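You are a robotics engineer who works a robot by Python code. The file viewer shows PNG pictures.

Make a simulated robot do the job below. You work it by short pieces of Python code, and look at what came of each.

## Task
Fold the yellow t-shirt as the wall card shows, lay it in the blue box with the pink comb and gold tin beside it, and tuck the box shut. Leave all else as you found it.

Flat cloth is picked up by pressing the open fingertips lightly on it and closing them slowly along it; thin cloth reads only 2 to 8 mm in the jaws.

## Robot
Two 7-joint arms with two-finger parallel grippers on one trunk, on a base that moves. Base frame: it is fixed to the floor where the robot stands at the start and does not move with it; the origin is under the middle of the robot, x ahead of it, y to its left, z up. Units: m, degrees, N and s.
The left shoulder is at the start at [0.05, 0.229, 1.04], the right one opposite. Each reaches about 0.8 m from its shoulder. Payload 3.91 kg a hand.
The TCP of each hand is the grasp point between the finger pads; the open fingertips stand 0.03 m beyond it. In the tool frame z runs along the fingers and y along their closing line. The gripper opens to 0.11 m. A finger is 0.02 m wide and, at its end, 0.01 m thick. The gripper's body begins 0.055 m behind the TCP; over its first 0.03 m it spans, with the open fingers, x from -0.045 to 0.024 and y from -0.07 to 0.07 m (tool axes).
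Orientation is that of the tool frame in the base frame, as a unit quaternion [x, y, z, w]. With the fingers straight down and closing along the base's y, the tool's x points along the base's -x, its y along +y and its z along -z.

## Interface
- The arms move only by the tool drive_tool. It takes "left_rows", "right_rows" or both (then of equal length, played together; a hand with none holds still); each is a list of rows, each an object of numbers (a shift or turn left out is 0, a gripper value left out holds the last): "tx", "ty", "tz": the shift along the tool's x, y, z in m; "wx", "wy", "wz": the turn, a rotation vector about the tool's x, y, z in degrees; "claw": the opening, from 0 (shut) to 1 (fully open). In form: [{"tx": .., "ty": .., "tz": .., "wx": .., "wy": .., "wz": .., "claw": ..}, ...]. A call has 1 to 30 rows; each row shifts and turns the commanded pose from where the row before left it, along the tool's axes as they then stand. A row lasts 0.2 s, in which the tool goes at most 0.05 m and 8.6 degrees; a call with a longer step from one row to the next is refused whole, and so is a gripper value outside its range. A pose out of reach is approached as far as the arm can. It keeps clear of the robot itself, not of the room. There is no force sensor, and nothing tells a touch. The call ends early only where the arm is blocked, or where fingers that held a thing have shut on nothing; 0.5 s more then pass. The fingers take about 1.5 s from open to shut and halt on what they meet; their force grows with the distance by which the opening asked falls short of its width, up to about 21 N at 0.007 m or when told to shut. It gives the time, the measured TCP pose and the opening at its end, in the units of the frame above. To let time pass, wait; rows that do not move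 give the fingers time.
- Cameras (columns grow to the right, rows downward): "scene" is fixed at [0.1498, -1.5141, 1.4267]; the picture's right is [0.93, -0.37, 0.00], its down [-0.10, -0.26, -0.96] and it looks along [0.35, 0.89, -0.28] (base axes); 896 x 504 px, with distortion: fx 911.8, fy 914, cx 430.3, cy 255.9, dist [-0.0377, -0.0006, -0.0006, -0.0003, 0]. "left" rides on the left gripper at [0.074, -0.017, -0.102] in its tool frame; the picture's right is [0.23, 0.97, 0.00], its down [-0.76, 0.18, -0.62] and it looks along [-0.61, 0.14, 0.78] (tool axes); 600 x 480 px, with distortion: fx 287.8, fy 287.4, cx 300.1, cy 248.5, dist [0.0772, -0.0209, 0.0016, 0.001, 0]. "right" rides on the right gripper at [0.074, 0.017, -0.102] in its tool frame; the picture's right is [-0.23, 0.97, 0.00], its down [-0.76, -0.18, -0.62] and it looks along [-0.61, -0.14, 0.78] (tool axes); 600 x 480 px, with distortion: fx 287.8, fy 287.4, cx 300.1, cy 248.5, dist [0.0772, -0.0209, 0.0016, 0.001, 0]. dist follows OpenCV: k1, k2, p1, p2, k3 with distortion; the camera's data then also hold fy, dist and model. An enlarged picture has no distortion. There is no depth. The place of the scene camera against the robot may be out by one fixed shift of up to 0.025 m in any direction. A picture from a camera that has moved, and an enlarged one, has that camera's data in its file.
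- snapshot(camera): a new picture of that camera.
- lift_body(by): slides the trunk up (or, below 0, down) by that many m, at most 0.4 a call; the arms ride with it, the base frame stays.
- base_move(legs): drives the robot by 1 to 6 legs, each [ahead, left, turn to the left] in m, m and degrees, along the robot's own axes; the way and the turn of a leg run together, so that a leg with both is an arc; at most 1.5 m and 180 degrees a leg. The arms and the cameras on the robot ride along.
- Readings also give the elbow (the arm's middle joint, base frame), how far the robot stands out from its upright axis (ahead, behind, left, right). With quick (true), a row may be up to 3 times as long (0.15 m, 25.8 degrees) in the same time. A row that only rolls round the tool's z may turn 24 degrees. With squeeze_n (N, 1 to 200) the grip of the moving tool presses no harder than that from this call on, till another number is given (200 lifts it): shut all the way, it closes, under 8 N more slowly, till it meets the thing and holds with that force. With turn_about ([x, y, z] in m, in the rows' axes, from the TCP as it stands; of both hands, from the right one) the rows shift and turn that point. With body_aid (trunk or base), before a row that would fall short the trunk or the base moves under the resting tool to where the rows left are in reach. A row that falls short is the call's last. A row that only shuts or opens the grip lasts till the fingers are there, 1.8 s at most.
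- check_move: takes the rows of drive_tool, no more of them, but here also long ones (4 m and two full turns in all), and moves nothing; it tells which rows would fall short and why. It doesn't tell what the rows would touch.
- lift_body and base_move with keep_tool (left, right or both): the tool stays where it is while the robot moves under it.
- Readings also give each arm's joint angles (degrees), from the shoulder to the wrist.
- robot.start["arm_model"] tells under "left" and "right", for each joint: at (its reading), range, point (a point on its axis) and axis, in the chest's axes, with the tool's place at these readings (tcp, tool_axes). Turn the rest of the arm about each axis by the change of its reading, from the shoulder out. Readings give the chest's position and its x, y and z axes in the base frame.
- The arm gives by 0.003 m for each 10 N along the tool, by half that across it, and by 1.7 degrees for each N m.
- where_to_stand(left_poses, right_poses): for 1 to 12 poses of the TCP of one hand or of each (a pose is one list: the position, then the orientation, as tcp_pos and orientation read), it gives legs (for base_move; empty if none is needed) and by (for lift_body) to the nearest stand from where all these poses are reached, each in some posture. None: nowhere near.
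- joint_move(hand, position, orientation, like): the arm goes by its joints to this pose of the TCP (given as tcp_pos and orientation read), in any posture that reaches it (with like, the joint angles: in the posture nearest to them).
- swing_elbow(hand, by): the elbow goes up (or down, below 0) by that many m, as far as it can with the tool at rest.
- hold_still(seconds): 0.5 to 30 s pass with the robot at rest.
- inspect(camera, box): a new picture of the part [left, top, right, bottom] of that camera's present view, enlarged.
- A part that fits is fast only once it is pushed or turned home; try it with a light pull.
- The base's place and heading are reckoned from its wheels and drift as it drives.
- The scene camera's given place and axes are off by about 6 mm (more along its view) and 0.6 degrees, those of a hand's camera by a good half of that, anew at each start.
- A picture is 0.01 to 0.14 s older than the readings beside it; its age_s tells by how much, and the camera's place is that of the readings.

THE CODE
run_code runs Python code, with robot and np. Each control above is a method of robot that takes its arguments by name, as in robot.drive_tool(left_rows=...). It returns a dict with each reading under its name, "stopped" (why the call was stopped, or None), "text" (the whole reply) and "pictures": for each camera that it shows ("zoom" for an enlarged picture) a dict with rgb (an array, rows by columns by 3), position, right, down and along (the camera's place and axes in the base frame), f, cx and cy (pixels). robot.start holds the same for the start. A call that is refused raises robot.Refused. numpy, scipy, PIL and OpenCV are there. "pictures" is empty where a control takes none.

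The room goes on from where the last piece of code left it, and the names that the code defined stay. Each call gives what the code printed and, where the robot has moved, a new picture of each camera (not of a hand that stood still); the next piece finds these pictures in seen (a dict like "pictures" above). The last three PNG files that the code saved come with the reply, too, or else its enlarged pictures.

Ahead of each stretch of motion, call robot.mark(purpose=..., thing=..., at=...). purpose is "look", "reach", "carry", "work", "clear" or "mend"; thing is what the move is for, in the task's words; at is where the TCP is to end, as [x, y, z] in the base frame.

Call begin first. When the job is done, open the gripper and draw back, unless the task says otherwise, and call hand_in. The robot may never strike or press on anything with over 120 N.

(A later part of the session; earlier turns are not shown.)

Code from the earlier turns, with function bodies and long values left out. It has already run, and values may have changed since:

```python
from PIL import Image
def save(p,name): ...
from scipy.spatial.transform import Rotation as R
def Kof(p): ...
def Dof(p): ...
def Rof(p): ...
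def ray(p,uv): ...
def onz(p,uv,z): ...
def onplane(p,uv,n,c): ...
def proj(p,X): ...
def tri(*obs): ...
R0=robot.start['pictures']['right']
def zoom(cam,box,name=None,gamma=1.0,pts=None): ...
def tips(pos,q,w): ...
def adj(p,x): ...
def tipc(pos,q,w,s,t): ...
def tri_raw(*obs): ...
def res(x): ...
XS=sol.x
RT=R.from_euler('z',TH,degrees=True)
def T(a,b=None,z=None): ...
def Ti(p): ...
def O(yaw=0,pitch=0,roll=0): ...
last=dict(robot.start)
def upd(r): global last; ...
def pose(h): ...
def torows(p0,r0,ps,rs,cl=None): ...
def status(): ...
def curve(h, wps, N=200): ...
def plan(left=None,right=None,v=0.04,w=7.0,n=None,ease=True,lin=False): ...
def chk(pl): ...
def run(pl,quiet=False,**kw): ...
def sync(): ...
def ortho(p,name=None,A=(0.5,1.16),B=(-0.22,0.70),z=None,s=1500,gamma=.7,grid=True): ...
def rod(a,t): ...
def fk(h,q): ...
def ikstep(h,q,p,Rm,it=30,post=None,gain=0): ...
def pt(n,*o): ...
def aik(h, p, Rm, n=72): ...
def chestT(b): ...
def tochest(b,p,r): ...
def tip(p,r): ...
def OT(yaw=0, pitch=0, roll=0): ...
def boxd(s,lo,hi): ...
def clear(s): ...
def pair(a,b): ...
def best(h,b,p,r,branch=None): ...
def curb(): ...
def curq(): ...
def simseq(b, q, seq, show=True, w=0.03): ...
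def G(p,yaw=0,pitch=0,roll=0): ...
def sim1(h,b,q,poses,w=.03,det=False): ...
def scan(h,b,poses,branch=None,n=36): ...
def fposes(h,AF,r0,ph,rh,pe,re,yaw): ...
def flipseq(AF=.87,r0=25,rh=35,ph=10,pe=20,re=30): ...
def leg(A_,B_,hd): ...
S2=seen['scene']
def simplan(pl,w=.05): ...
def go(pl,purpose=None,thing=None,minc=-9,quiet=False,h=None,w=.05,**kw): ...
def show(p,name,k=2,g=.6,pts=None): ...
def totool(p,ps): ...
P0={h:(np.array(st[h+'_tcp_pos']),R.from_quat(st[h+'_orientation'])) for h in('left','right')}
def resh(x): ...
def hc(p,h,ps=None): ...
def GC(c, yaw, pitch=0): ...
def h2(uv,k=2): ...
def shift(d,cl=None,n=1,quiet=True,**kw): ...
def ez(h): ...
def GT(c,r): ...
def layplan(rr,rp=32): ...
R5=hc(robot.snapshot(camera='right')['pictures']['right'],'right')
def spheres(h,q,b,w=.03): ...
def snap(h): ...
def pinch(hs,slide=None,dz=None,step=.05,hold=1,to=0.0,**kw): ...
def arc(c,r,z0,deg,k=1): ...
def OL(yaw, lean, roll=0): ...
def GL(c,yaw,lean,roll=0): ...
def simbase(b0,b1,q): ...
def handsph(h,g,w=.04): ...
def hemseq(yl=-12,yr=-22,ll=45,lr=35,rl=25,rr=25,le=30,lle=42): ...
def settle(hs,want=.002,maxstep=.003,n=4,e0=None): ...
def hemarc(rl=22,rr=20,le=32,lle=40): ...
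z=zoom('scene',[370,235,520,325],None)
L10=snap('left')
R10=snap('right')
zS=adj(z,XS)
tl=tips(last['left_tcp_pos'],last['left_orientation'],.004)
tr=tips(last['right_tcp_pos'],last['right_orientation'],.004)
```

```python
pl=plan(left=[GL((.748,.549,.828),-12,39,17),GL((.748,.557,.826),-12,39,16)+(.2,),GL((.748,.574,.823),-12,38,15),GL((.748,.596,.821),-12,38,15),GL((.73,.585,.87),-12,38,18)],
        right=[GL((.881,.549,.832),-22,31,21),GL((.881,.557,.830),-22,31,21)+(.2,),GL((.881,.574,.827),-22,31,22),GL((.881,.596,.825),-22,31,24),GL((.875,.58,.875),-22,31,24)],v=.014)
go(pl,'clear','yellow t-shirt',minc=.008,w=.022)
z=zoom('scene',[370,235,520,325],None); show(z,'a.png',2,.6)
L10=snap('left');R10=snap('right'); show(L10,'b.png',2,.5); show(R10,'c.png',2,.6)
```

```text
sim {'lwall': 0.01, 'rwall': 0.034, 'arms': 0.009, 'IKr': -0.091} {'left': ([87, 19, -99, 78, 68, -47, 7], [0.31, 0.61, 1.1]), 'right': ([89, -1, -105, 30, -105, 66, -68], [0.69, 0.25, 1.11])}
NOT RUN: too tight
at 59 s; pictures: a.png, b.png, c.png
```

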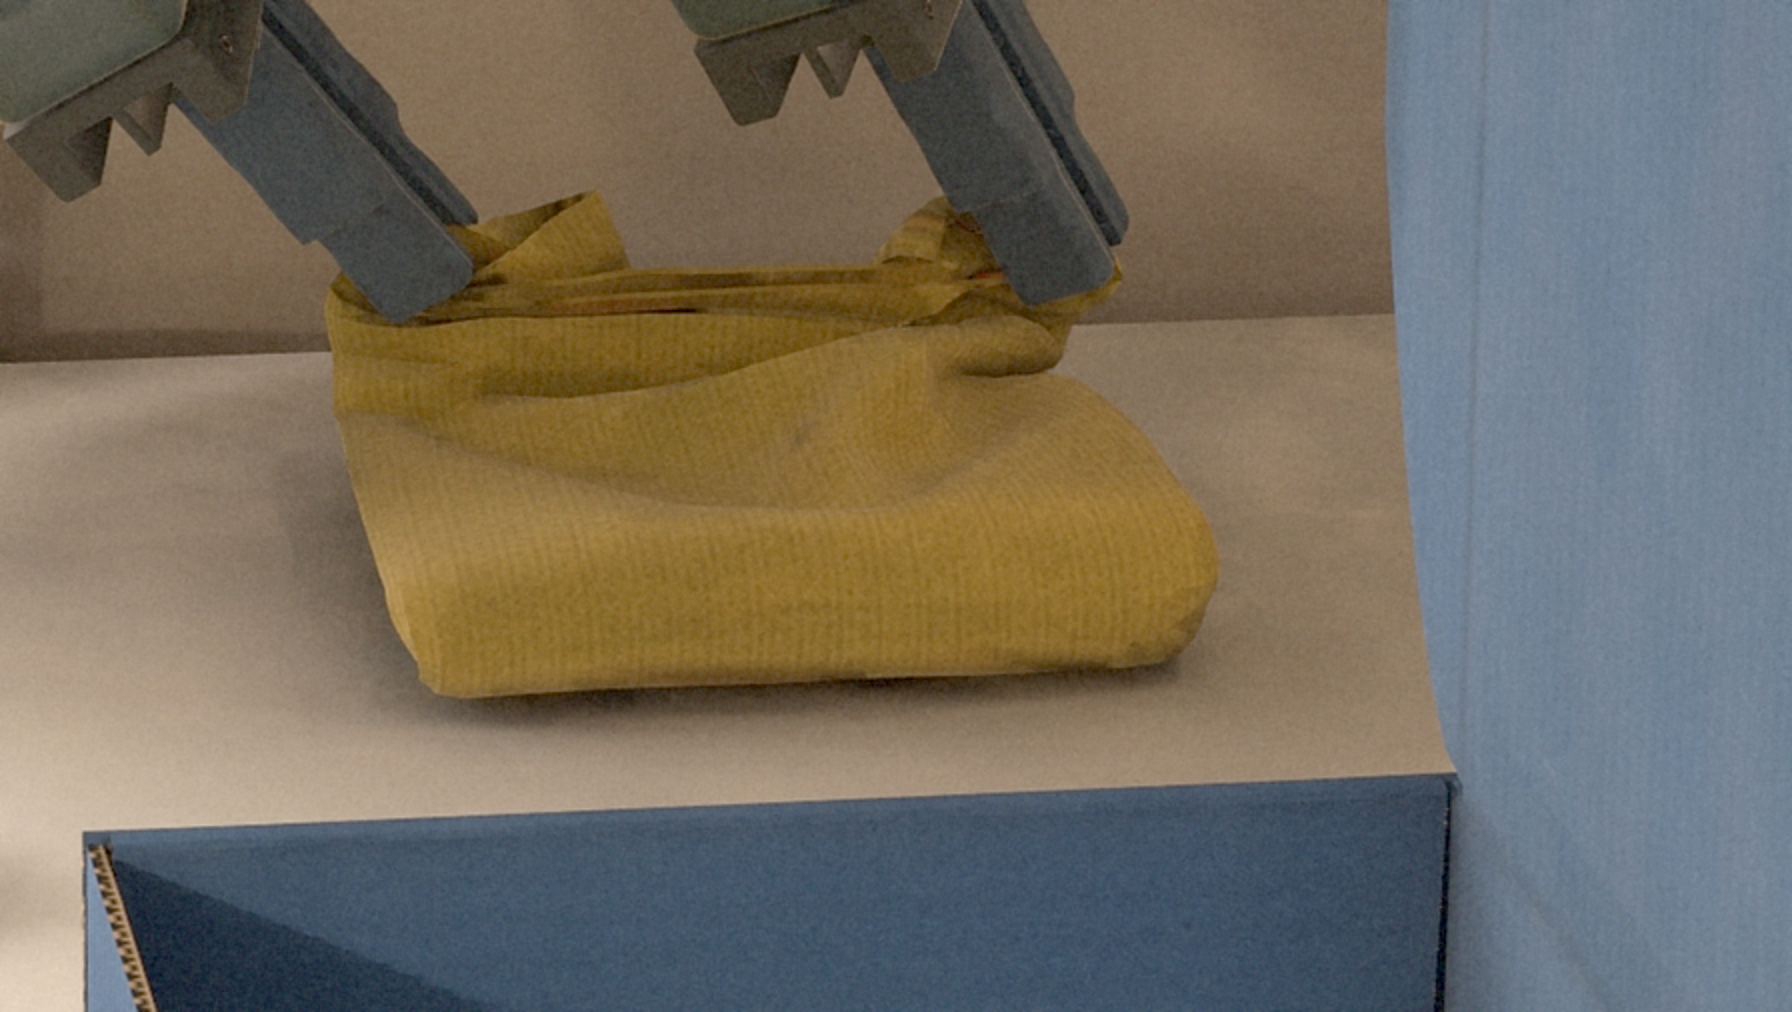

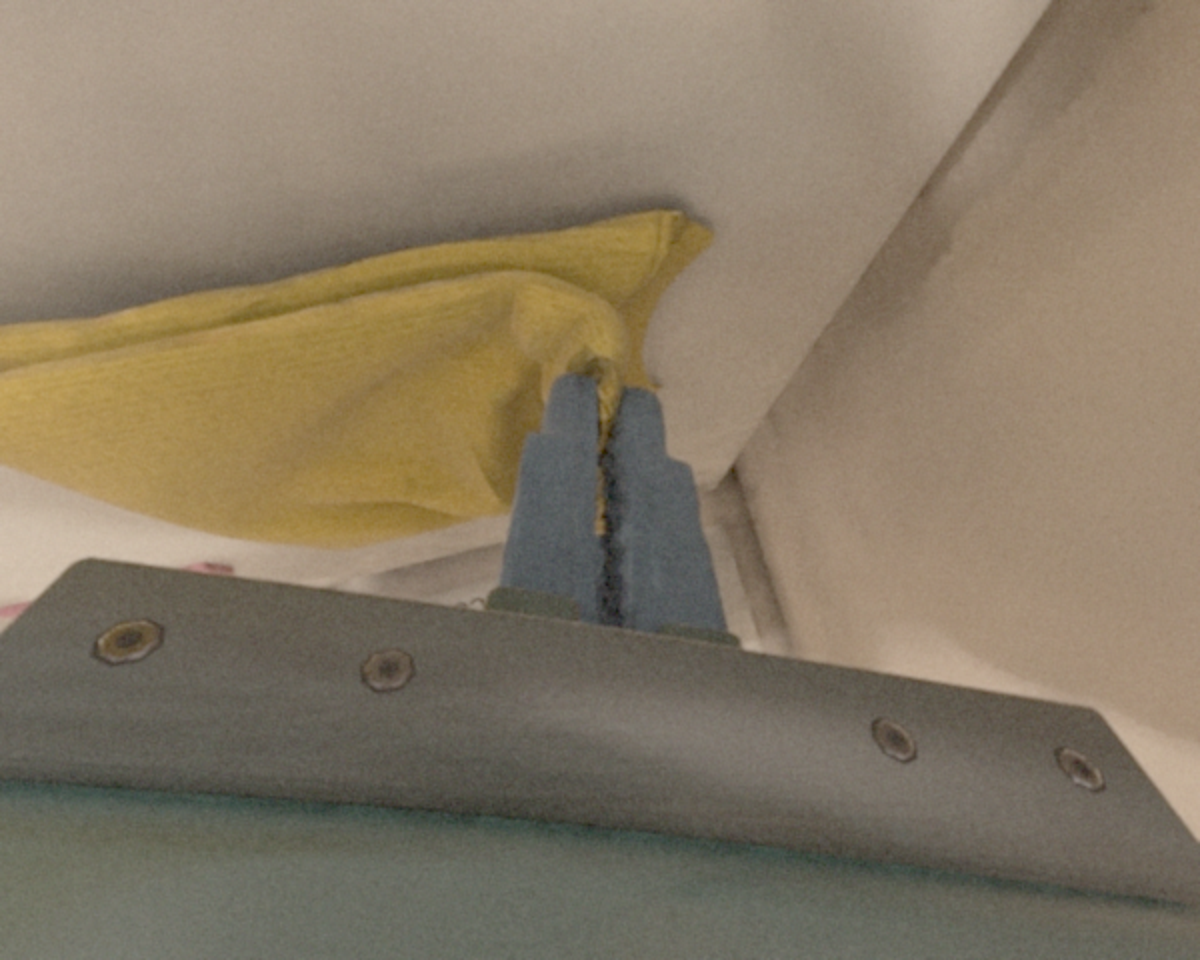

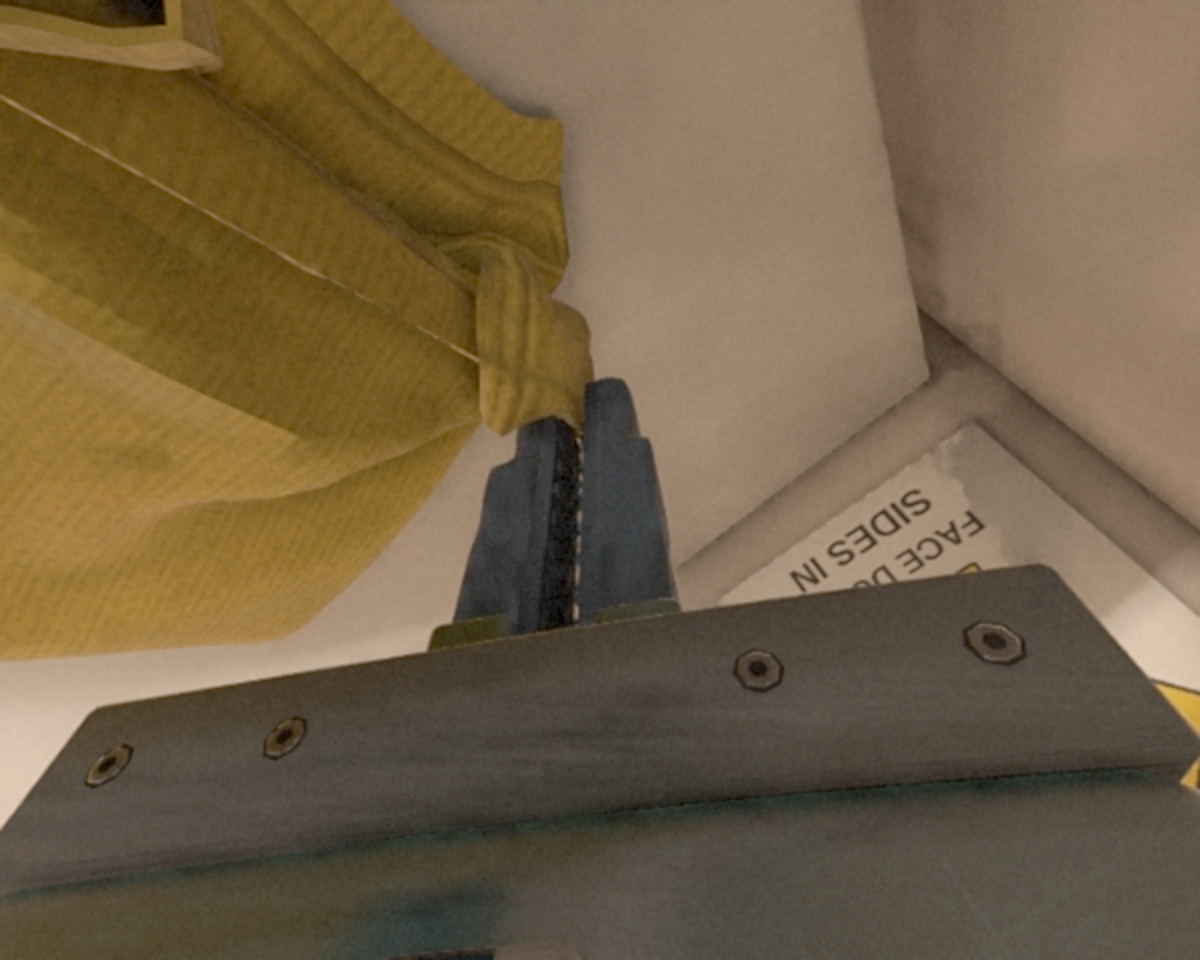

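```python
pl=plan(left=[GL((.748,.549,.829),-12,39,21),GL((.748,.557,.827),-12,38,21)+(.2,),GL((.748,.572,.824),-12,37,21),GL((.748,.592,.822),-12,36,22),GL((.745,.575,.872),-12,36,24)],
        right=[GL((.881,.549,.833),-22,31,23),GL((.881,.557,.831),-22,31,24)+(.2,),GL((.881,.572,.828),-22,31,27),GL((.881,.59,.826),-22,31,30),GL((.88,.572,.877),-22,30,28)],v=.014)
r=go(pl,'clear','yellow t-shirt',minc=.006,w=.022)
if r:
    z=zoom('scene',[370,235,520,325],None); show(z,'a.png',2,.6)
    L10=snap('left');R10=snap('right'); show(L10,'b.png',2,.5); show(R10,'c.png',2,.6)
```

```text
sim {'lwall': 0.026, 'rwall': 0.044, 'arms': 0.008} {'left': ([89, 13, -101, 76, 62, -51, 11], [0.34, 0.59, 1.11]), 'right': ([90, 6, -105, 42, -107, 63, -62], [0.71, 0.23, 1.12])}
10 rows: every row is in reach
left err mm [-0.2  1.  -0.2] deg 0.1
right err mm [-0.4  0.1  1.1] deg 0.1
left tcp [0.7347 0.5659 0.8997] z [ 0.57  0.22 -0.79] y [0.21 0.89 0.4 ] w 0.0224 elb [0.34  0.594 1.111] q [89.7, 13.3, -102.3, 76.1, 63.4, -50.4, 11.2]
right tcp [0.8729 0.5602 0.9063] z [ 0.46  0.24 -0.85] y [0.38 0.82 0.44] w 0.0224 elb [0.716 0.225 1.115] q [90.4, 6.6, -104.8, 42.9, -106.7, 62.9, -61.5]
t 61.8 base [0.2875 0.1413] 32.3 chest z 1.1173 out [0.74, 0.3, 0.35, 0.32] stopped None
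at 62 s; pictures: scene, right, left, a.png, b.png, c.png
```

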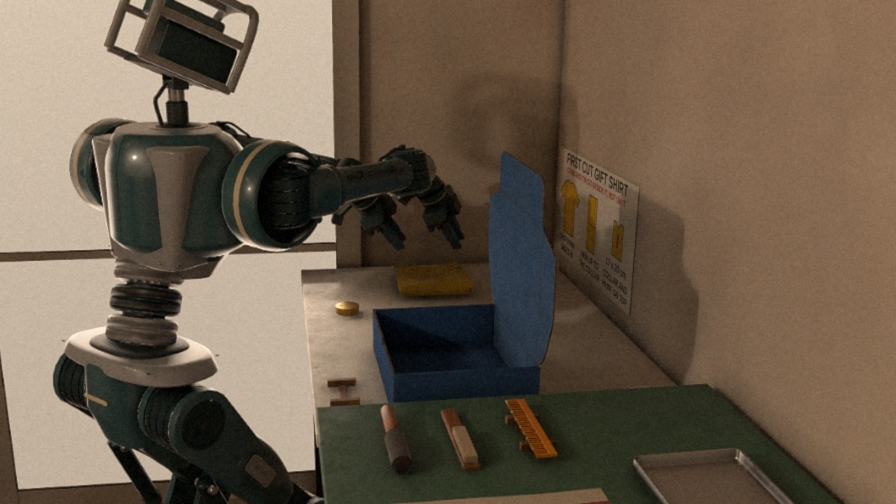

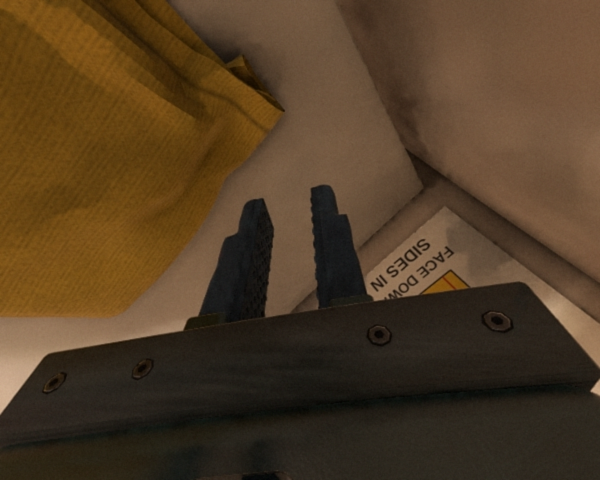

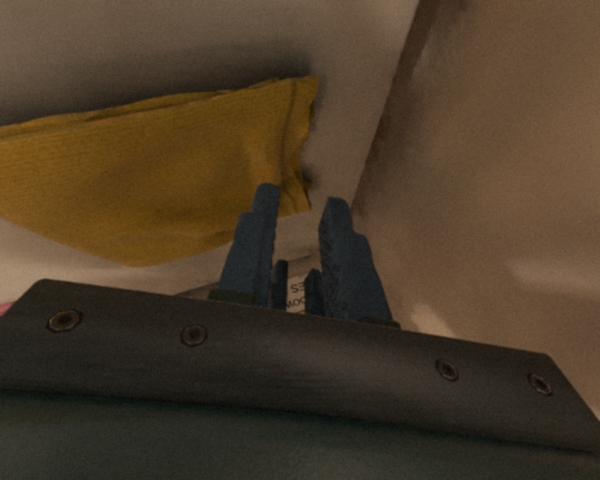

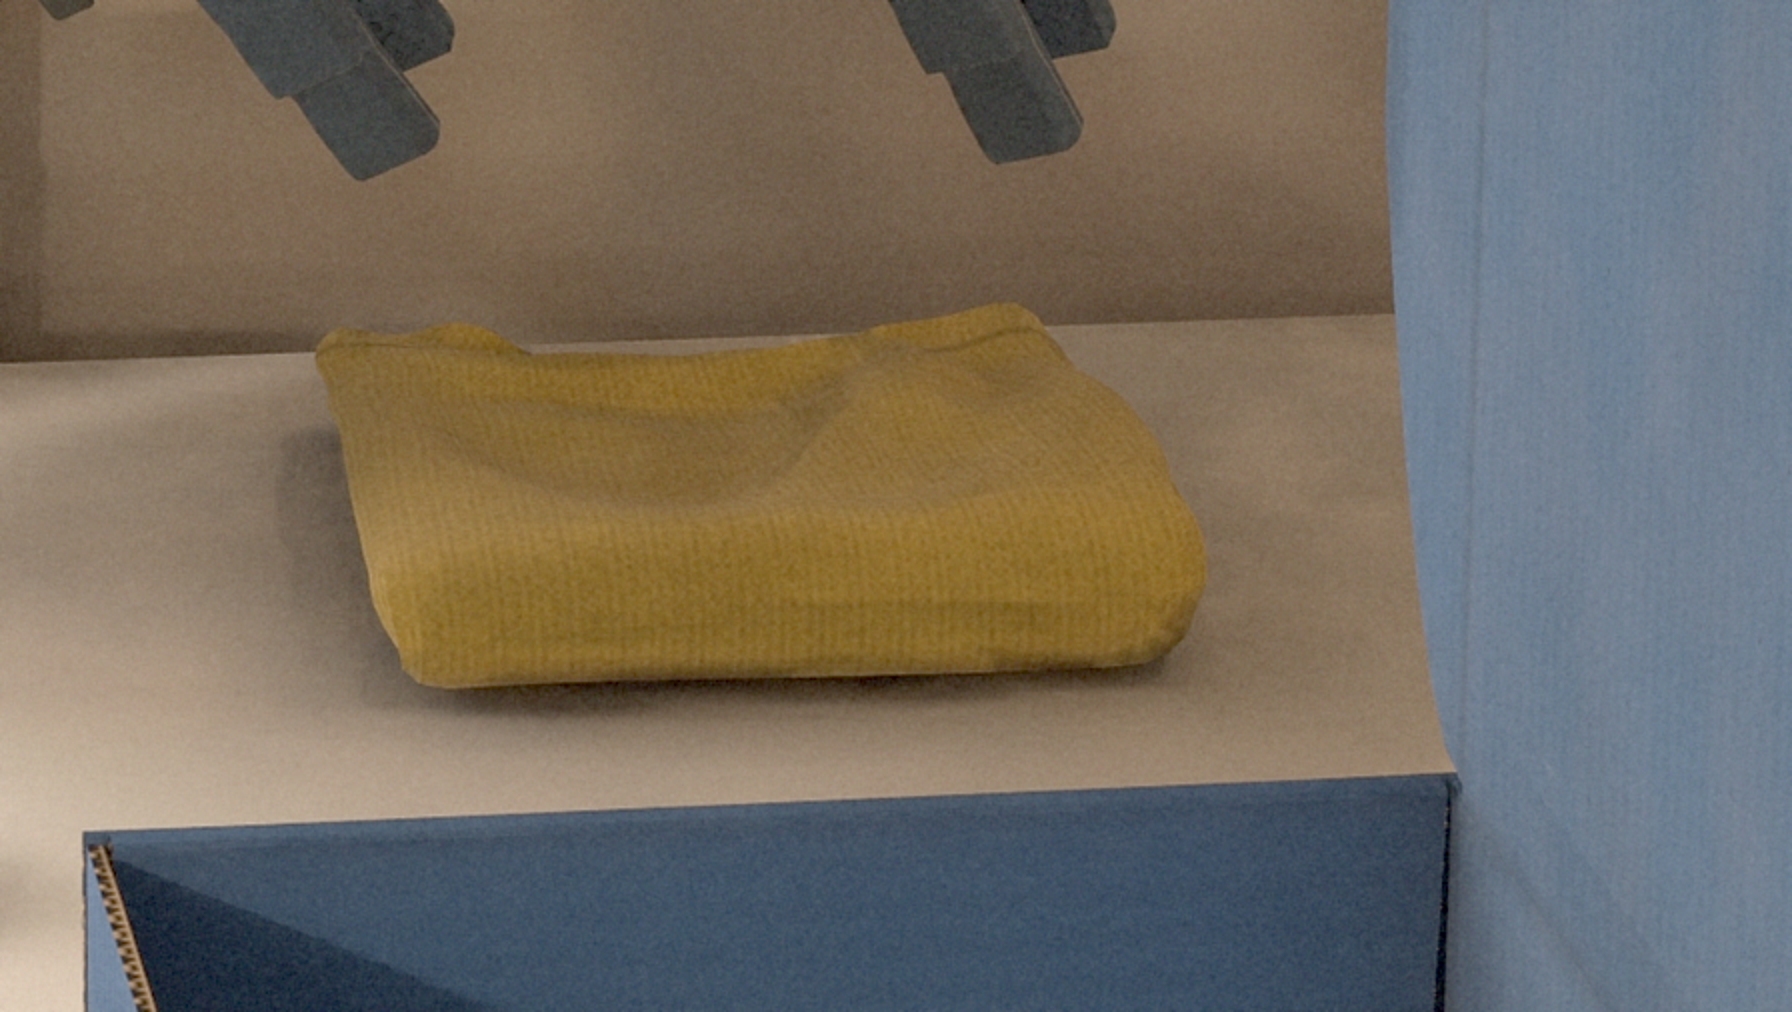

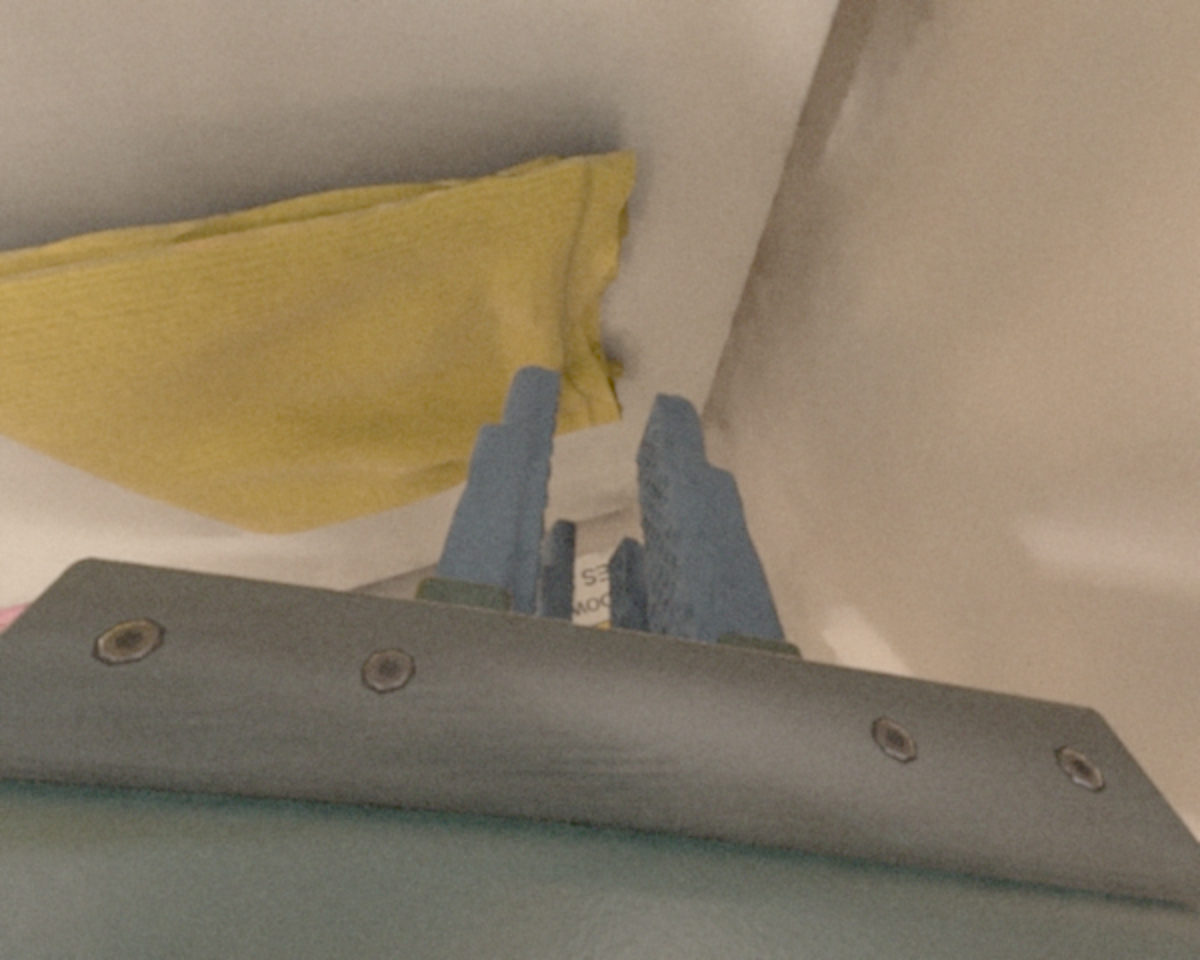

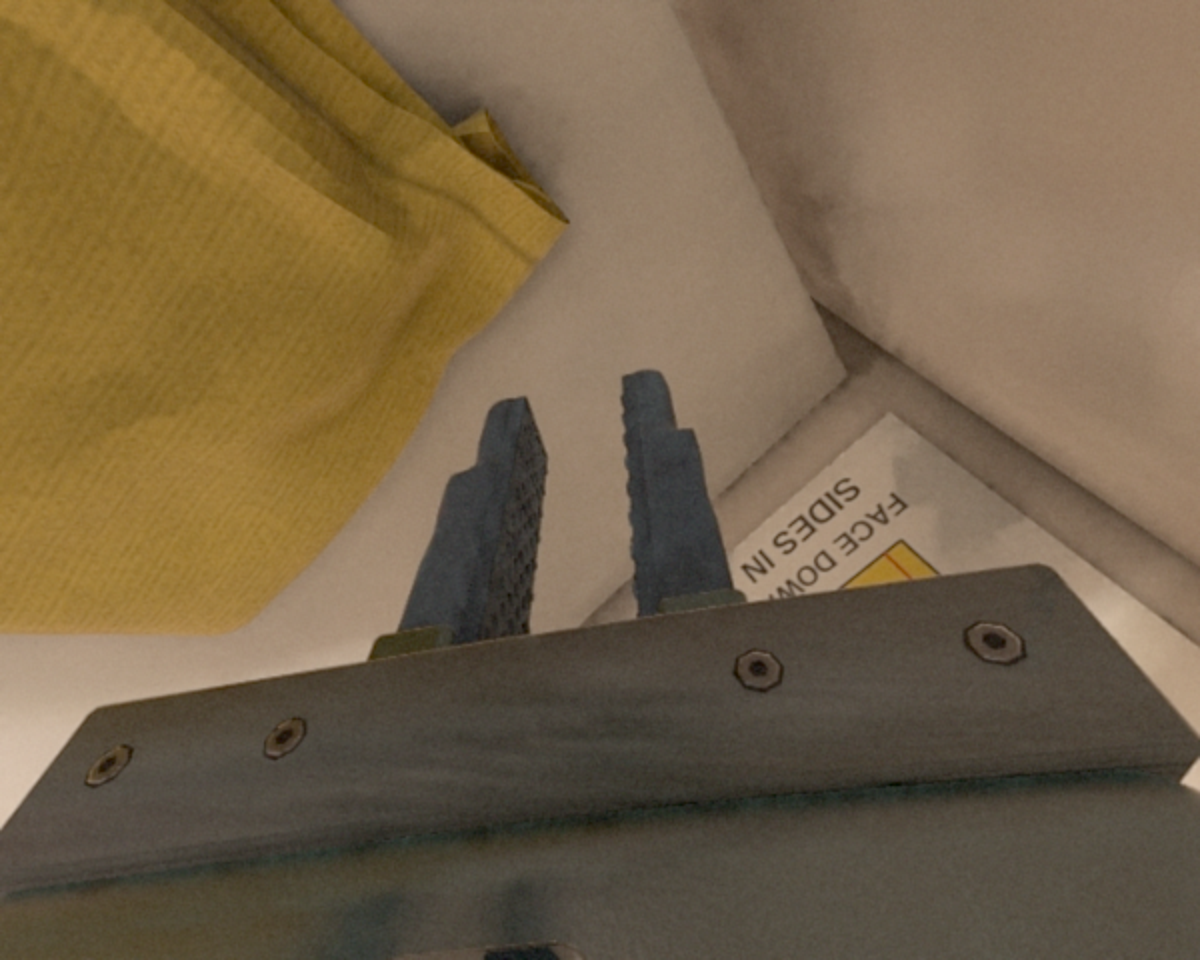

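```python
b=curb(); print(b)
sq=[('hover',dict(left=G((.60,.47,.95),-20,15,15),right=G((.817,.415,.86),0,8,15))),
    ('pinch',dict(right=G((.817,.415,.807),0,0,15))),
    ('lift',dict(right=G((.80,.47,1.0),0,10,5))),
    ('lift2',dict(right=G((.78,.33,1.09),0,10,0))),
    ('over',dict(right=G((.775,-.12,1.09),0,10,-10))),
    ('touch',dict(right=G((.778,-.145,.98),0,5,-20))),
    ('lay',dict(right=G((.778,.025,.835),0,0,-22))),
    ('out',dict(right=G((.778,.06,.95),0,0,0)))]
q2,_=simseq(b,curq(),sq)
for yw,ro in((-90,0),(-90,-15),(90,0)):
    simseq(b,q2,[('via',dict(right=G((.82,.27,.93),yw*.6,0,ro))),('comb',dict(right=G((.968,.275,.83),yw,0,ro)))])
```

```text
(np.float64(0.28741780826063895), np.float64(0.14364669677598077), 45.099999999999994, np.float64(1.1173))
hover {'lwall': 0.015, 'rlid': 0.025, 'arms': 0.017} {}
     left [105  18 -98 107  81 -82  28] elb [0.31 0.6  1.19]
     right [  94   40 -104   90  -97   64  -83] elb [0.79 0.06 1.13]
pinch {'lwall': 0.019, 'rlid': 0.025} {}
     right [  87   39 -103   82  -90   60  -91] elb [0.79 0.07 1.1 ]
lift {'lwall': 0.019, 'rlid': 0.028} {}
     right [ 107   22 -100   70  -84   87  -88] elb [0.75 0.15 1.2 ]
lift2 {'lwall': 0.019} {}
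     right [120  41 -97  94 -76 103 -83] elb [0.77 0.04 1.24]
over {'lwall': 0.019, 'rlid': -0.012} {'right': 0.188}
     right [ 170   80 -147  110  -84  115 -112] elb [ 0.72 -0.18  1.18]
touch {'lwall': 0.019, 'rlid': -0.034} {'right': 0.148}
     right [  89  125  -74  129  -98  113 -134] elb [ 0.56 -0.28  1.13]
lay {'lwall': 0.019, 'rlid': 0.048, 'rbox': 0.008} {}
     right [  79   88  -95  125 -102   99  -97] elb [ 0.72 -0.18  1.11]
out {'lwall': 0.019, 'rlid': 0.048, 'rbox': 0.04} {}
     right [  93   99  -81  129  -83   99 -105] elb [ 0.68 -0.22  1.12]
via {'lwall': 0.019, 'rlid': 0.021} {}
     right [ 90  57 -84 101 -89  96 -37] elb [ 0.79 -0.03  1.12]
comb {'lwall': 0.019, 'rlid': -0.043} {}
     right [ 81  46 -87  59 -93  84 -32] elb [0.79 0.03 1.08]
via {'lwall': 0.019, 'rlid': 0.022} {}
     right [ 91  47 -86  91 -90 109 -37] elb [0.8  0.03 1.12]
comb {'lwall': 0.019, 'rlid': -0.027} {}
     right [  83   33  -90   44 -100   95  -34] elb [0.78 0.1  1.08]
via {'lwall': 0.019, 'rlid': 0.002} {}
     right [  90   57  -84  100  -89   96 -145] elb [ 0.79 -0.03  1.12]
comb {'lwall': 0.019, 'rlid': -0.022} {'right': 0.534}
     right [ 163   56 -147  100  -91   62 -172] elb [ 0.71 -0.11  1.29]
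at 62 s; pictures: none, as the robot has not moved
```

```python
def simbase(b0,b1,q,keep=('left','right'),show=True):
    q=dict(q); M,o=chestT(b0); W={}
    for h in keep: p,Rm=fk(h,q[h])[:2]; W[h]=(M@p+o,RT*R.from_matrix(M@Rm))
    em=0;mn={}
    for u in np.linspace(0,1,16):
        b=tuple(np.array(b0)*(1-u)+np.array(b1)*u)
        for h in keep: q[h],e=ikstep(h,q[h],*tochest(b,*W[h])); em=max(em,e)
        sp={h:spheres(h,q[h],b) for h in q}
        for h in q:
            for k,v in clear(sp[h]).items(): mn[h[0]+k]=min(mn.get(h[0]+k,9),v)
        mn['arms']=min(mn.get('arms',9),pair(sp['left'],sp['right']))
    if show: print('base',{k:round(float(v),3) for k,v in mn.items() if v<.05},round(em,3),{h:(np.degrees(q[h]).round().astype(int).tolist(),sp[h][6,:3].round(2).tolist(),sp[h][-1,:3].round(2).tolist()) for h in q})
    return q,em
sq=[('via',dict(right=G((.78,.36,.90),-22,15,12))),('hov',dict(right=G((.613,.342,.86),-22,0,0))),('tin',dict(right=G((.613,.342,.807),-22,0,0))),
    ('up',dict(right=G((.62,.30,.90),-22,0,0))),('away',dict(right=G((.70,.14,1.0),-10,10,0),left=G((.78,.42,.90),-5,25,15)))]
q2,_=simseq(b,curq(),sq)
for b3 in((.29,.09,-15,1.12),(.30,.08,-20,1.12)):
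  q3,_=simbase(b,b3,q2,keep=('left',))
  sq=[('hover',dict(left=G((.817,.415,.86),0,0,15))),
    ('pinch',dict(left=G((.817,.415,.807),0,0,15))),
    ('lift',dict(left=G((.80,.47,1.0),0,10,5))),
    ('lift2',dict(left=G((.78,.30,1.09),0,15,-5))),
    ('over',dict(left=G((.775,-.12,1.09),0,15,-25))),
    ('touch',dict(left=G((.778,-.145,.98),0,5,-25))),
    ('lay',dict(left=G((.778,.025,.835),0,0,-22))),
    ('out',dict(left=G((.778,.06,.95),0,0,0))),
    ('via',dict(left=G((.85,.28,.93),-45,0,0))),('comb',dict(left=G((.968,.265,.803),-90,0,-10))),
    ('via',dict(left=G((.85,.28,.93),-45,0,0))),('combin',dict(left=G((.80,.085,.81),0,0,0)))]
  simseq(b3,q3,sq)
```

```text
via {'lwall': 0.026, 'rlid': 0.024, 'arms': -0.007} {}
     right [ 102   47 -106  110 -104   73  -48] elb [0.79 0.03 1.16]
hov {'lwall': 0.026, 'rlid': 0.025} {}
     right [  96   33 -104  117  -90   78  -29] elb [0.78 0.1  1.14]
tin {'lwall': 0.026, 'rlid': 0.034} {}
     right [  91   31 -108  115  -97   73  -28] elb [0.78 0.11 1.11]
up {'lwall': 0.026, 'rlid': 0.027} {}
     right [ 102   41 -102  126  -85   81  -29] elb [0.79 0.06 1.16]
away {'lwall': 0.035, 'rlid': 0.026} {}
     right [120  78 -95 142 -77 103 -61] elb [ 0.75 -0.14  1.16]
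     left [ 92 -10 -98  67  68 -72  36] elb [0.43 0.5  1.13]
base {'lwall': 0.024} 0.0 {'left': ([102, 90, -107, 129, 57, -84, 55], [0.5, 0.59, 1.12], [0.78, 0.44, 0.91]), 'right': ([120, 78, -95, 142, -77, 103, -61], [0.27, -0.45, 1.16], [0.51, -0.26, 1.01])}
hover {'lwall': 0.037} {}
     left [  98   71 -109   99   80  -89   44] elb [0.59 0.54 1.13]
pinch {} {}
     left [  93   69 -112   97   78  -81   46] elb [0.6  0.54 1.12]
lift {'lwall': 0.032} {}
     left [ 114   87  -97  104   86 -100   31] elb [0.51 0.59 1.13]
lift2 {'lwall': 0.035} {}
     left [ 120   71  -90  112  101 -100   57] elb [0.57 0.55 1.18]
over {} {}
     left [111  12 -88  81  97 -73  84] elb [0.69 0.27 1.23]
touch {} {}
     left [ 99   8 -92  75  97 -66  81] elb [0.7  0.24 1.17]
lay {'llid': 0.048, 'lbox': 0.008} {}
     left [  87   36 -100   97   91  -57   75] elb [0.69 0.39 1.1 ]
out {'llid': 0.048, 'lbox': 0.04} {}
     left [ 104   28 -100   92  102  -86   78] elb [0.7  0.35 1.18]
via {'llid': 0.002} {}
     left [ 102   57 -101   92   96  -89    4] elb [0.64 0.49 1.15]
comb {'llid': 0.047} {}
     left [ 82  37 -97  45 104 -74 -70] elb [0.69 0.4  1.08]
via {'llid': 0.047} {}
     left [ 103   57 -102   92   97  -88    4] elb [0.64 0.49 1.16]
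combin {'llid': -0.001, 'lbox': -0.01} {}
     left [  90   29 -106   89   90  -74   74] elb [0.7  0.36 1.11]
base {'lwall': 0.024} 0.0 {'left': ([102, 103, -107, 133, 56, -85, 51], [0.49, 0.58, 1.1], [0.78, 0.44, 0.91]), 'right': ([120, 78, -95, 142, -77, 103, -61], [0.24, -0.46, 1.16], [0.49, -0.29, 1.01])}
hover {'lwall': 0.044} {}
     left [ 100   82 -110  105   78  -91   44] elb [0.59 0.54 1.12]
pinch {} {}
     left [  94   80 -113  103   75  -82   46] elb [0.6  0.54 1.12]
lift {'lwall': 0.043} {}
     left [ 114   98  -94  108   84 -104   28] elb [0.51 0.58 1.11]
lift2 {'lwall': 0.046} {}
     left [ 121   81  -87  117  101 -106   57] elb [0.58 0.54 1.16]
over {} {}
     left [111  21 -88  91  95 -74  90] elb [0.72 0.27 1.23]
touch {} {}
     left [ 99  18 -92  86  95 -66  88] elb [0.73 0.25 1.17]
lay {'llid': 0.048, 'lbox': 0.008} {}
     left [  87   45 -101  106   88  -56   80] elb [0.71 0.39 1.1 ]
out {'llid': 0.048, 'lbox': 0.04} {}
     left [104  38 -99 101 101 -87  83] elb [0.72 0.35 1.18]
via {'llid': 0.002} {}
     left [ 103   68 -101   99   95  -90    5] elb [0.64 0.5  1.15]
comb {'llid': 0.047} {}
     left [  84   51 -100   58  104  -71  -65] elb [0.7  0.42 1.09]
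via {'llid': 0.047} {}
     left [ 104   68 -102   99   95  -90    5] elb [0.64 0.5  1.15]
combin {'llid': -0.001, 'lbox': -0.01} {}
     left [  90   39 -106   98   88  -74   79] elb [0.72 0.36 1.11]
at 62 s; pictures: none, as the robot has not moved
```

```python
bb=(.2589,.0882,17.3,0); M,o=chestT(bb)
Image.fromarray((255*(R5['rgb']/255.)**.7).astype(np.uint8)).crop((0,100,300,360)).resize((1200,1040),Image.BICUBIC).save('a.png')
for n,uv,zs_ in(('Lfoot tip',(222,165),(0,.1)),('Rfoot tip',(255,228),(0,.1)),('Lknee',(197,140),(.45,.55)),('Rknee',(245,232),(.45,.55))):
    print(n,[(M.T@(Ti(onz(R5,uv,z_))-o)).round(3) for z_ in zs_])
Sx=adj(S2,XS); n_=R.from_euler('z',4.5,degrees=True).apply([0,1,0]); c_=T(.2589,.0882,0)
for uv in((263,490),(250,475),(200,432),(163,395),(165,360)):
    print(uv,[(M.T@(Ti(onplane(Sx,uv,n_,n_@c_+y))-o)).round(3) for y in(-.11,.11)])
print('leg',[Ti(onz(hc(R0,'right',P0['right']),uv,0)).round(3) for uv in((287,104),(296,104))],[Ti(onz(hc(R0,'right',P0['right']),uv,.72)).round(3) for uv in((273,233),(294,233))])
```

```text
Lfoot tip [array([0.135, 0.141, 0.   ]), array([0.15 , 0.135, 0.1  ])]
Rfoot tip [array([ 0.105, -0.165,  0.   ]), array([ 0.123, -0.149,  0.1  ])]
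Lknee [array([0.184, 0.199, 0.45 ]), array([0.202, 0.183, 0.55 ])]
Rknee [array([ 0.152, -0.085,  0.45 ]), array([ 0.173, -0.069,  0.55 ])]
(263, 490) [array([ 0.15 , -0.11 ,  0.582]), array([0.21, 0.11, 0.45])]
(250, 475) [array([ 0.128, -0.11 ,  0.617]), array([0.185, 0.11 , 0.491])]
(200, 432) [array([ 0.047, -0.11 ,  0.719]), array([0.09 , 0.11 , 0.608])]
(163, 395) [array([-0.009, -0.11 ,  0.798]), array([0.026, 0.11 , 0.7  ])]
(165, 360) [array([-0.001, -0.11 ,  0.859]), array([0.035, 0.11 , 0.77 ])]
leg [array([ 0.54 , -0.177,  0.   ]), array([ 0.54 , -0.147,  0.   ])] [array([ 0.56 , -0.179,  0.72 ]), array([ 0.561, -0.147,  0.72 ])]
at 62 s; pictures: a.png
```

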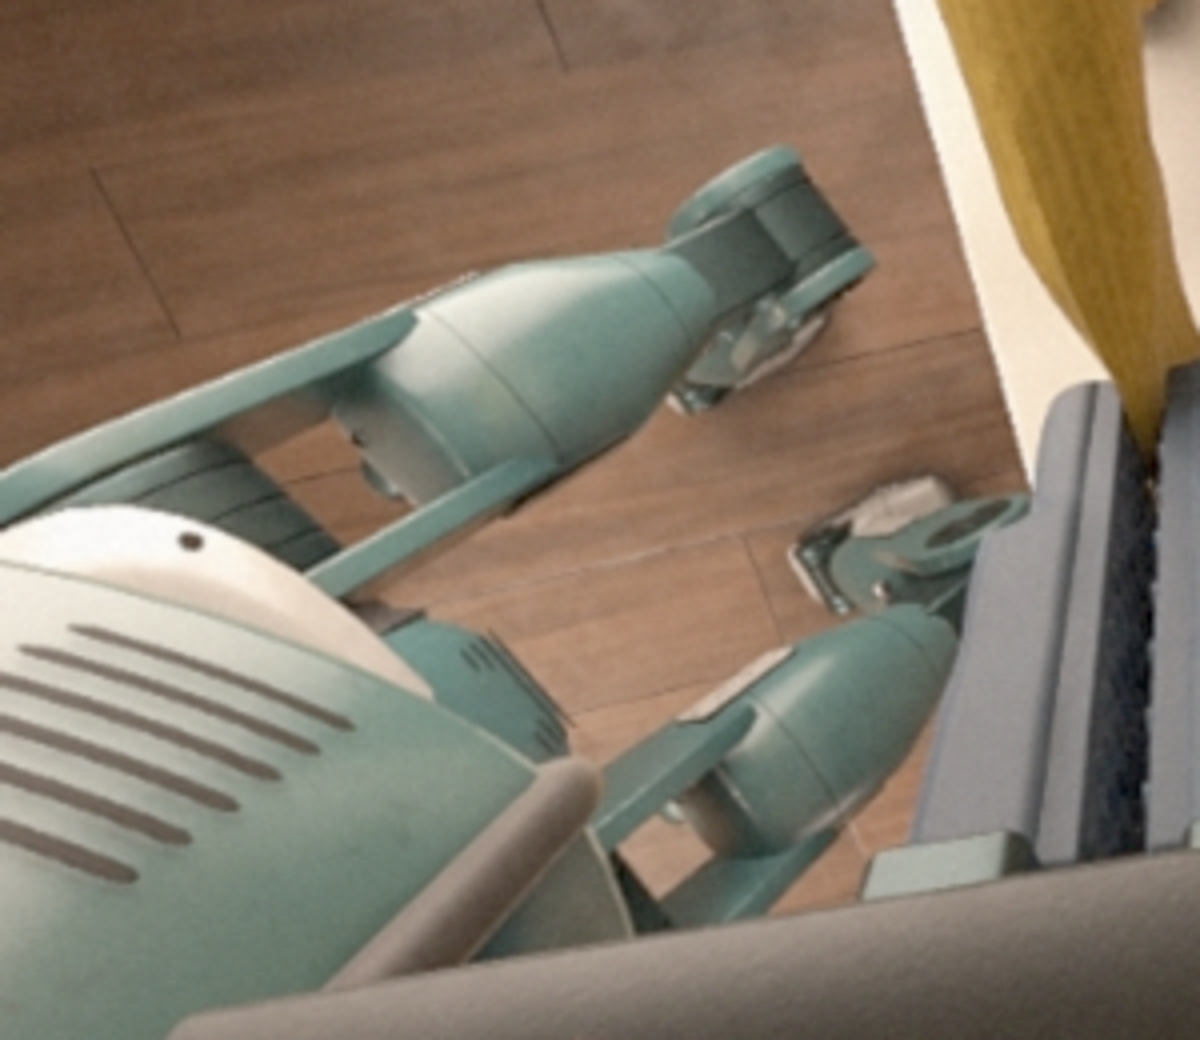

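```python
pl=plan(right=[G((.86,.43,.90),-22,20,14)+(.66,),G((.73,.335,.89),-22,8,6),G((.612,.34,.85),-22,0,0)],v=.045)
r=go(pl,'reach','gold tin',minc=.012,w=.07)
if r:
    R11=snap('right'); ortho(R11,'a.png',A=(.54,.72),B=(.24,.44),s=4000,z=.823); z=zoom('scene',[310,260,420,330],'b.png',.6)
```

```text
sim {'lwall': 0.026, 'rlid': 0.024, 'arms': 0.012} {'right': ([95, 33, -105, 118, -92, 77, -28], [0.78, 0.1, 1.14])}
NOT RUN: too tight
at 62 s; pictures: none, as the robot has not moved
```

```python
r=go(pl,'reach','gold tin',minc=.009,w=.07)
if r:
    R11=snap('right'); ortho(R11,'a.png',A=(.54,.72),B=(.24,.44),s=4000,z=.823); z=zoom('scene',[310,260,420,330],'b.png',.6)
```

```text
sim {'lwall': 0.026, 'rlid': 0.024, 'arms': 0.012} {'right': ([95, 33, -105, 118, -92, 77, -28], [0.78, 0.1, 1.14])}
12 rows: every row is in reach
right err mm [-0.  -0.1  0.4] deg 0.3
left tcp [0.7348 0.566  0.8996] z [ 0.57  0.22 -0.79] y [0.21 0.89 0.4 ] w 0.0224 elb [0.34  0.594 1.113] q [89.4, 13.2, -102.4, 76.0, 63.1, -50.2, 11.3]
right tcp [0.612  0.3399 0.8804] z [-0. -0. -1.] y [ 0.37  0.93 -0.  ] w 0.072 elb [0.783 0.103 1.141] q [95.5, 32.6, -105.7, 117.6, -91.7, 76.5, -28.6]
t 64.8 base [0.2875 0.1413] 32.3 chest z 1.1202 out [0.65, 0.3, 0.35, 0.44] stopped None
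at 65 s; pictures: scene, right, a.png, b.png
```

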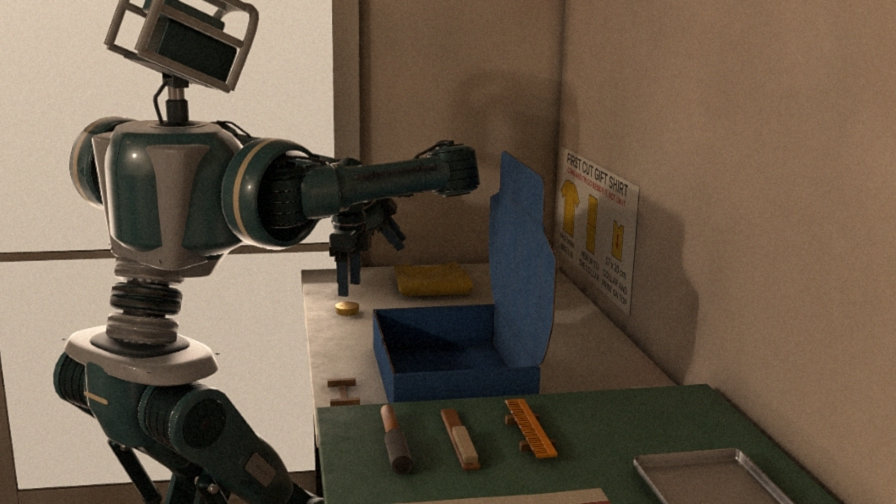

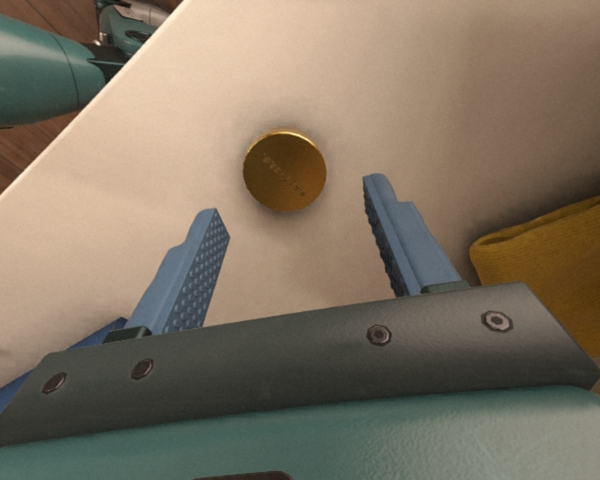

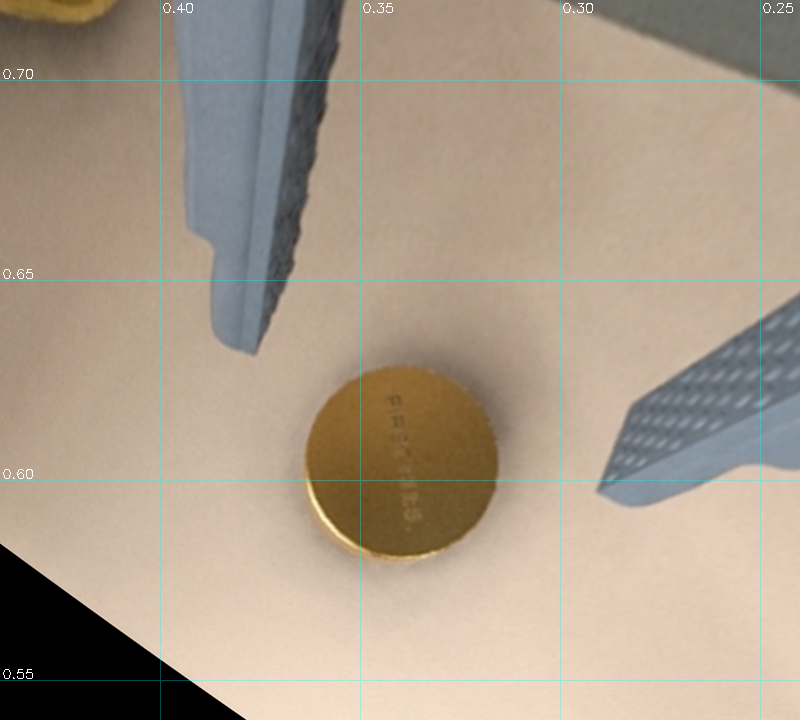

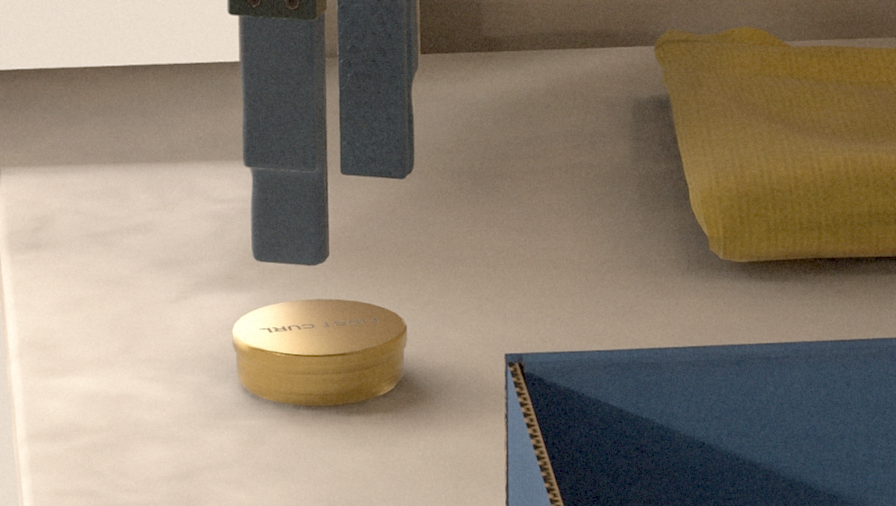

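```python
def grip(h,c,**kw):
    r=upd(robot.drive_tool(**{h+'_rows':[dict(claw=c)]},**kw)); print(h,'width',r[h+'_gripper_width'],r['stopped']); return r
pl=plan(right=[G((.607,.339,.8065),-22,0,0)+(.58,)],v=.022); go(pl,'reach','gold tin',quiet=True,w=.065)
grip('right',0,squeeze_n=12); status()
```

```text
sim {'lwall': 0.026, 'rlid': 0.034} {'right': ([91, 31, -109, 116, -98, 73, -27], [0.78, 0.11, 1.12])}
4 rows: every row is in reach
right err mm [-0.9 -0.1  0.4] deg 0.3
right width 0.0484 None
left tcp [0.7347 0.566  0.8996] z [ 0.57  0.22 -0.79] y [0.21 0.89 0.4 ] w 0.0224 elb [0.34  0.594 1.113] q [89.4, 13.2, -102.4, 76.0, 63.1, -50.1, 11.3]
right tcp [0.6061 0.339  0.8368] z [-0.  0. -1.] y [ 0.37  0.93 -0.  ] w 0.0484 elb [0.781 0.111 1.116] q [90.5, 31.1, -108.9, 116.2, -98.0, 73.1, -26.8]
t 67.5 base [0.2875 0.1413] 32.3 chest z 1.1202 out [0.65, 0.3, 0.35, 0.44] stopped None
at 68 s; pictures: scene, right
```

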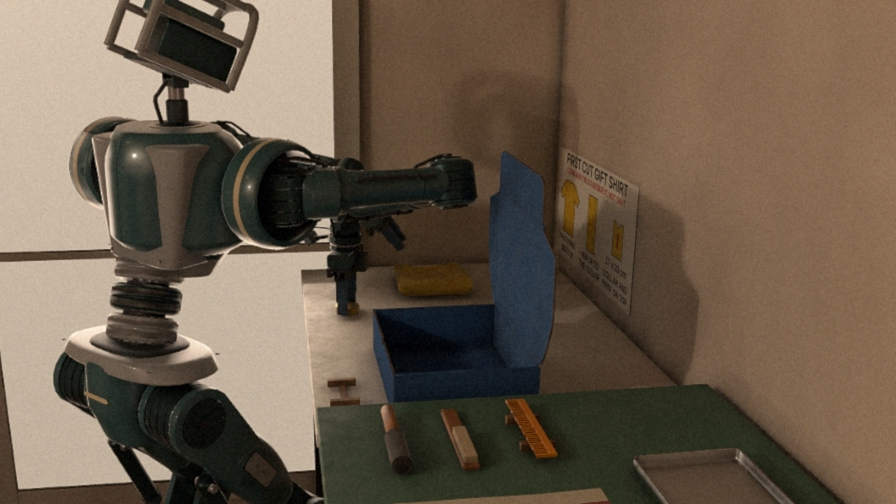

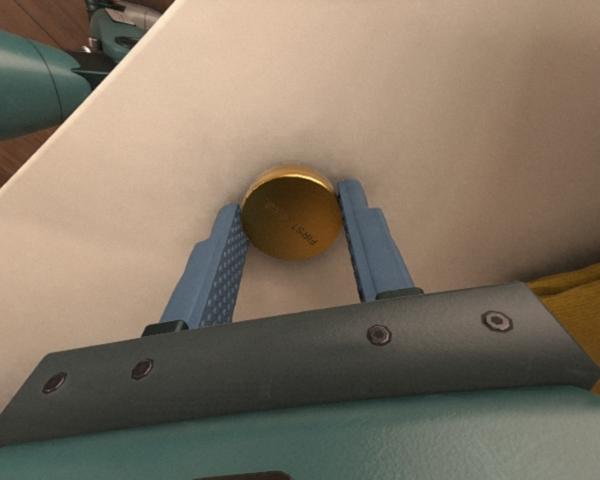

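```python
pl=plan(right=[G((.612,.325,.875),-22,0,0),G((.67,.205,.95),-15,8,0)],left=[G((.76,.53,.89),-10,32,20)+(.4,),G((.80,.42,.90),-3,27,15)],v=.04)
r=go(pl,'carry','gold tin',minc=.012,w=.05,h='right')
if r and not r['stopped']:
    q3,em=simbase(curb(),(.29,.09,-15,1.12),curq(),keep=('left',))
    if em<.002:
        robot.mark(purpose='reach',thing='yellow t-shirt',at=pose('left')[0].tolist())
        lg=leg(.29,.09,-15); print(lg); r=upd(robot.base_move(legs=[lg],keep_tool='left')); sync(); status()
```

```text
sim {'lwall': 0.03, 'rlid': 0.028, 'arms': 0.033} {'left': ([90, -13, -97, 62, 66, -70, 36], [0.43, 0.49, 1.12]), 'right': ([112, 62, -101, 140, -84, 92, -43], [0.78, -0.06, 1.18])}
8 rows: every row is in reach
left err mm [-1.1  0.3  0.4] deg 0.4
right err mm [-0.8  0.   0.6] deg 0.2
left tcp [0.7857 0.4125 0.9262] z [ 0.44  0.26 -0.86] y [-0.08  0.96  0.25] w 0.0444 elb [0.432 0.491 1.118] q [90.0, -12.4, -96.3, 62.1, 65.0, -70.2, 36.5]
right tcp [0.665  0.205  0.9803] z [ 0.14  0.   -0.99] y [0.25 0.97 0.04] w 0.0484 elb [ 0.78  -0.061  1.178] q [112.0, 61.9, -101.4, 139.9, -84.1, 91.6, -43.4]
t 69.6 base [0.2875 0.1413] 32.3 chest z 1.1199 out [0.58, 0.3, 0.3, 0.55] stopped None
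base {'lwall': 0.027, 'rlid': 0.037} 0.0 {'left': ([97, 88, -104, 126, 56, -82, 58], [0.51, 0.59, 1.12], [0.79, 0.44, 0.91]), 'right': ([112, 62, -101, 140, -84, 92, -43], [0.36, -0.44, 1.18], [0.55, -0.2, 0.96])}
[-0.01146481442400731, -0.052571791812283816, -60.09999999999999]
left tcp [0.7917 0.4076 0.9259] z [ 0.44  0.25 -0.86] y [-0.06  0.97  0.25] w 0.0444 elb [0.515 0.589 1.12 ] q [93.7, 87.8, -100.5, 125.7, 55.4, -81.8, 57.3]
right tcp [ 0.5277 -0.2066  0.9802] z [ 0.07 -0.12 -0.99] y [0.97 0.25 0.04] w 0.0484 elb [ 0.352 -0.437  1.178] q [111.8, 61.9, -101.6, 139.9, -84.4, 91.5, -43.3]
t 78.5 base [0.2897 0.0987] -28.3 chest z 1.1215 out [0.43, 0.3, 0.6, 0.55] stopped None
at 79 s; pictures: scene, right, left
```

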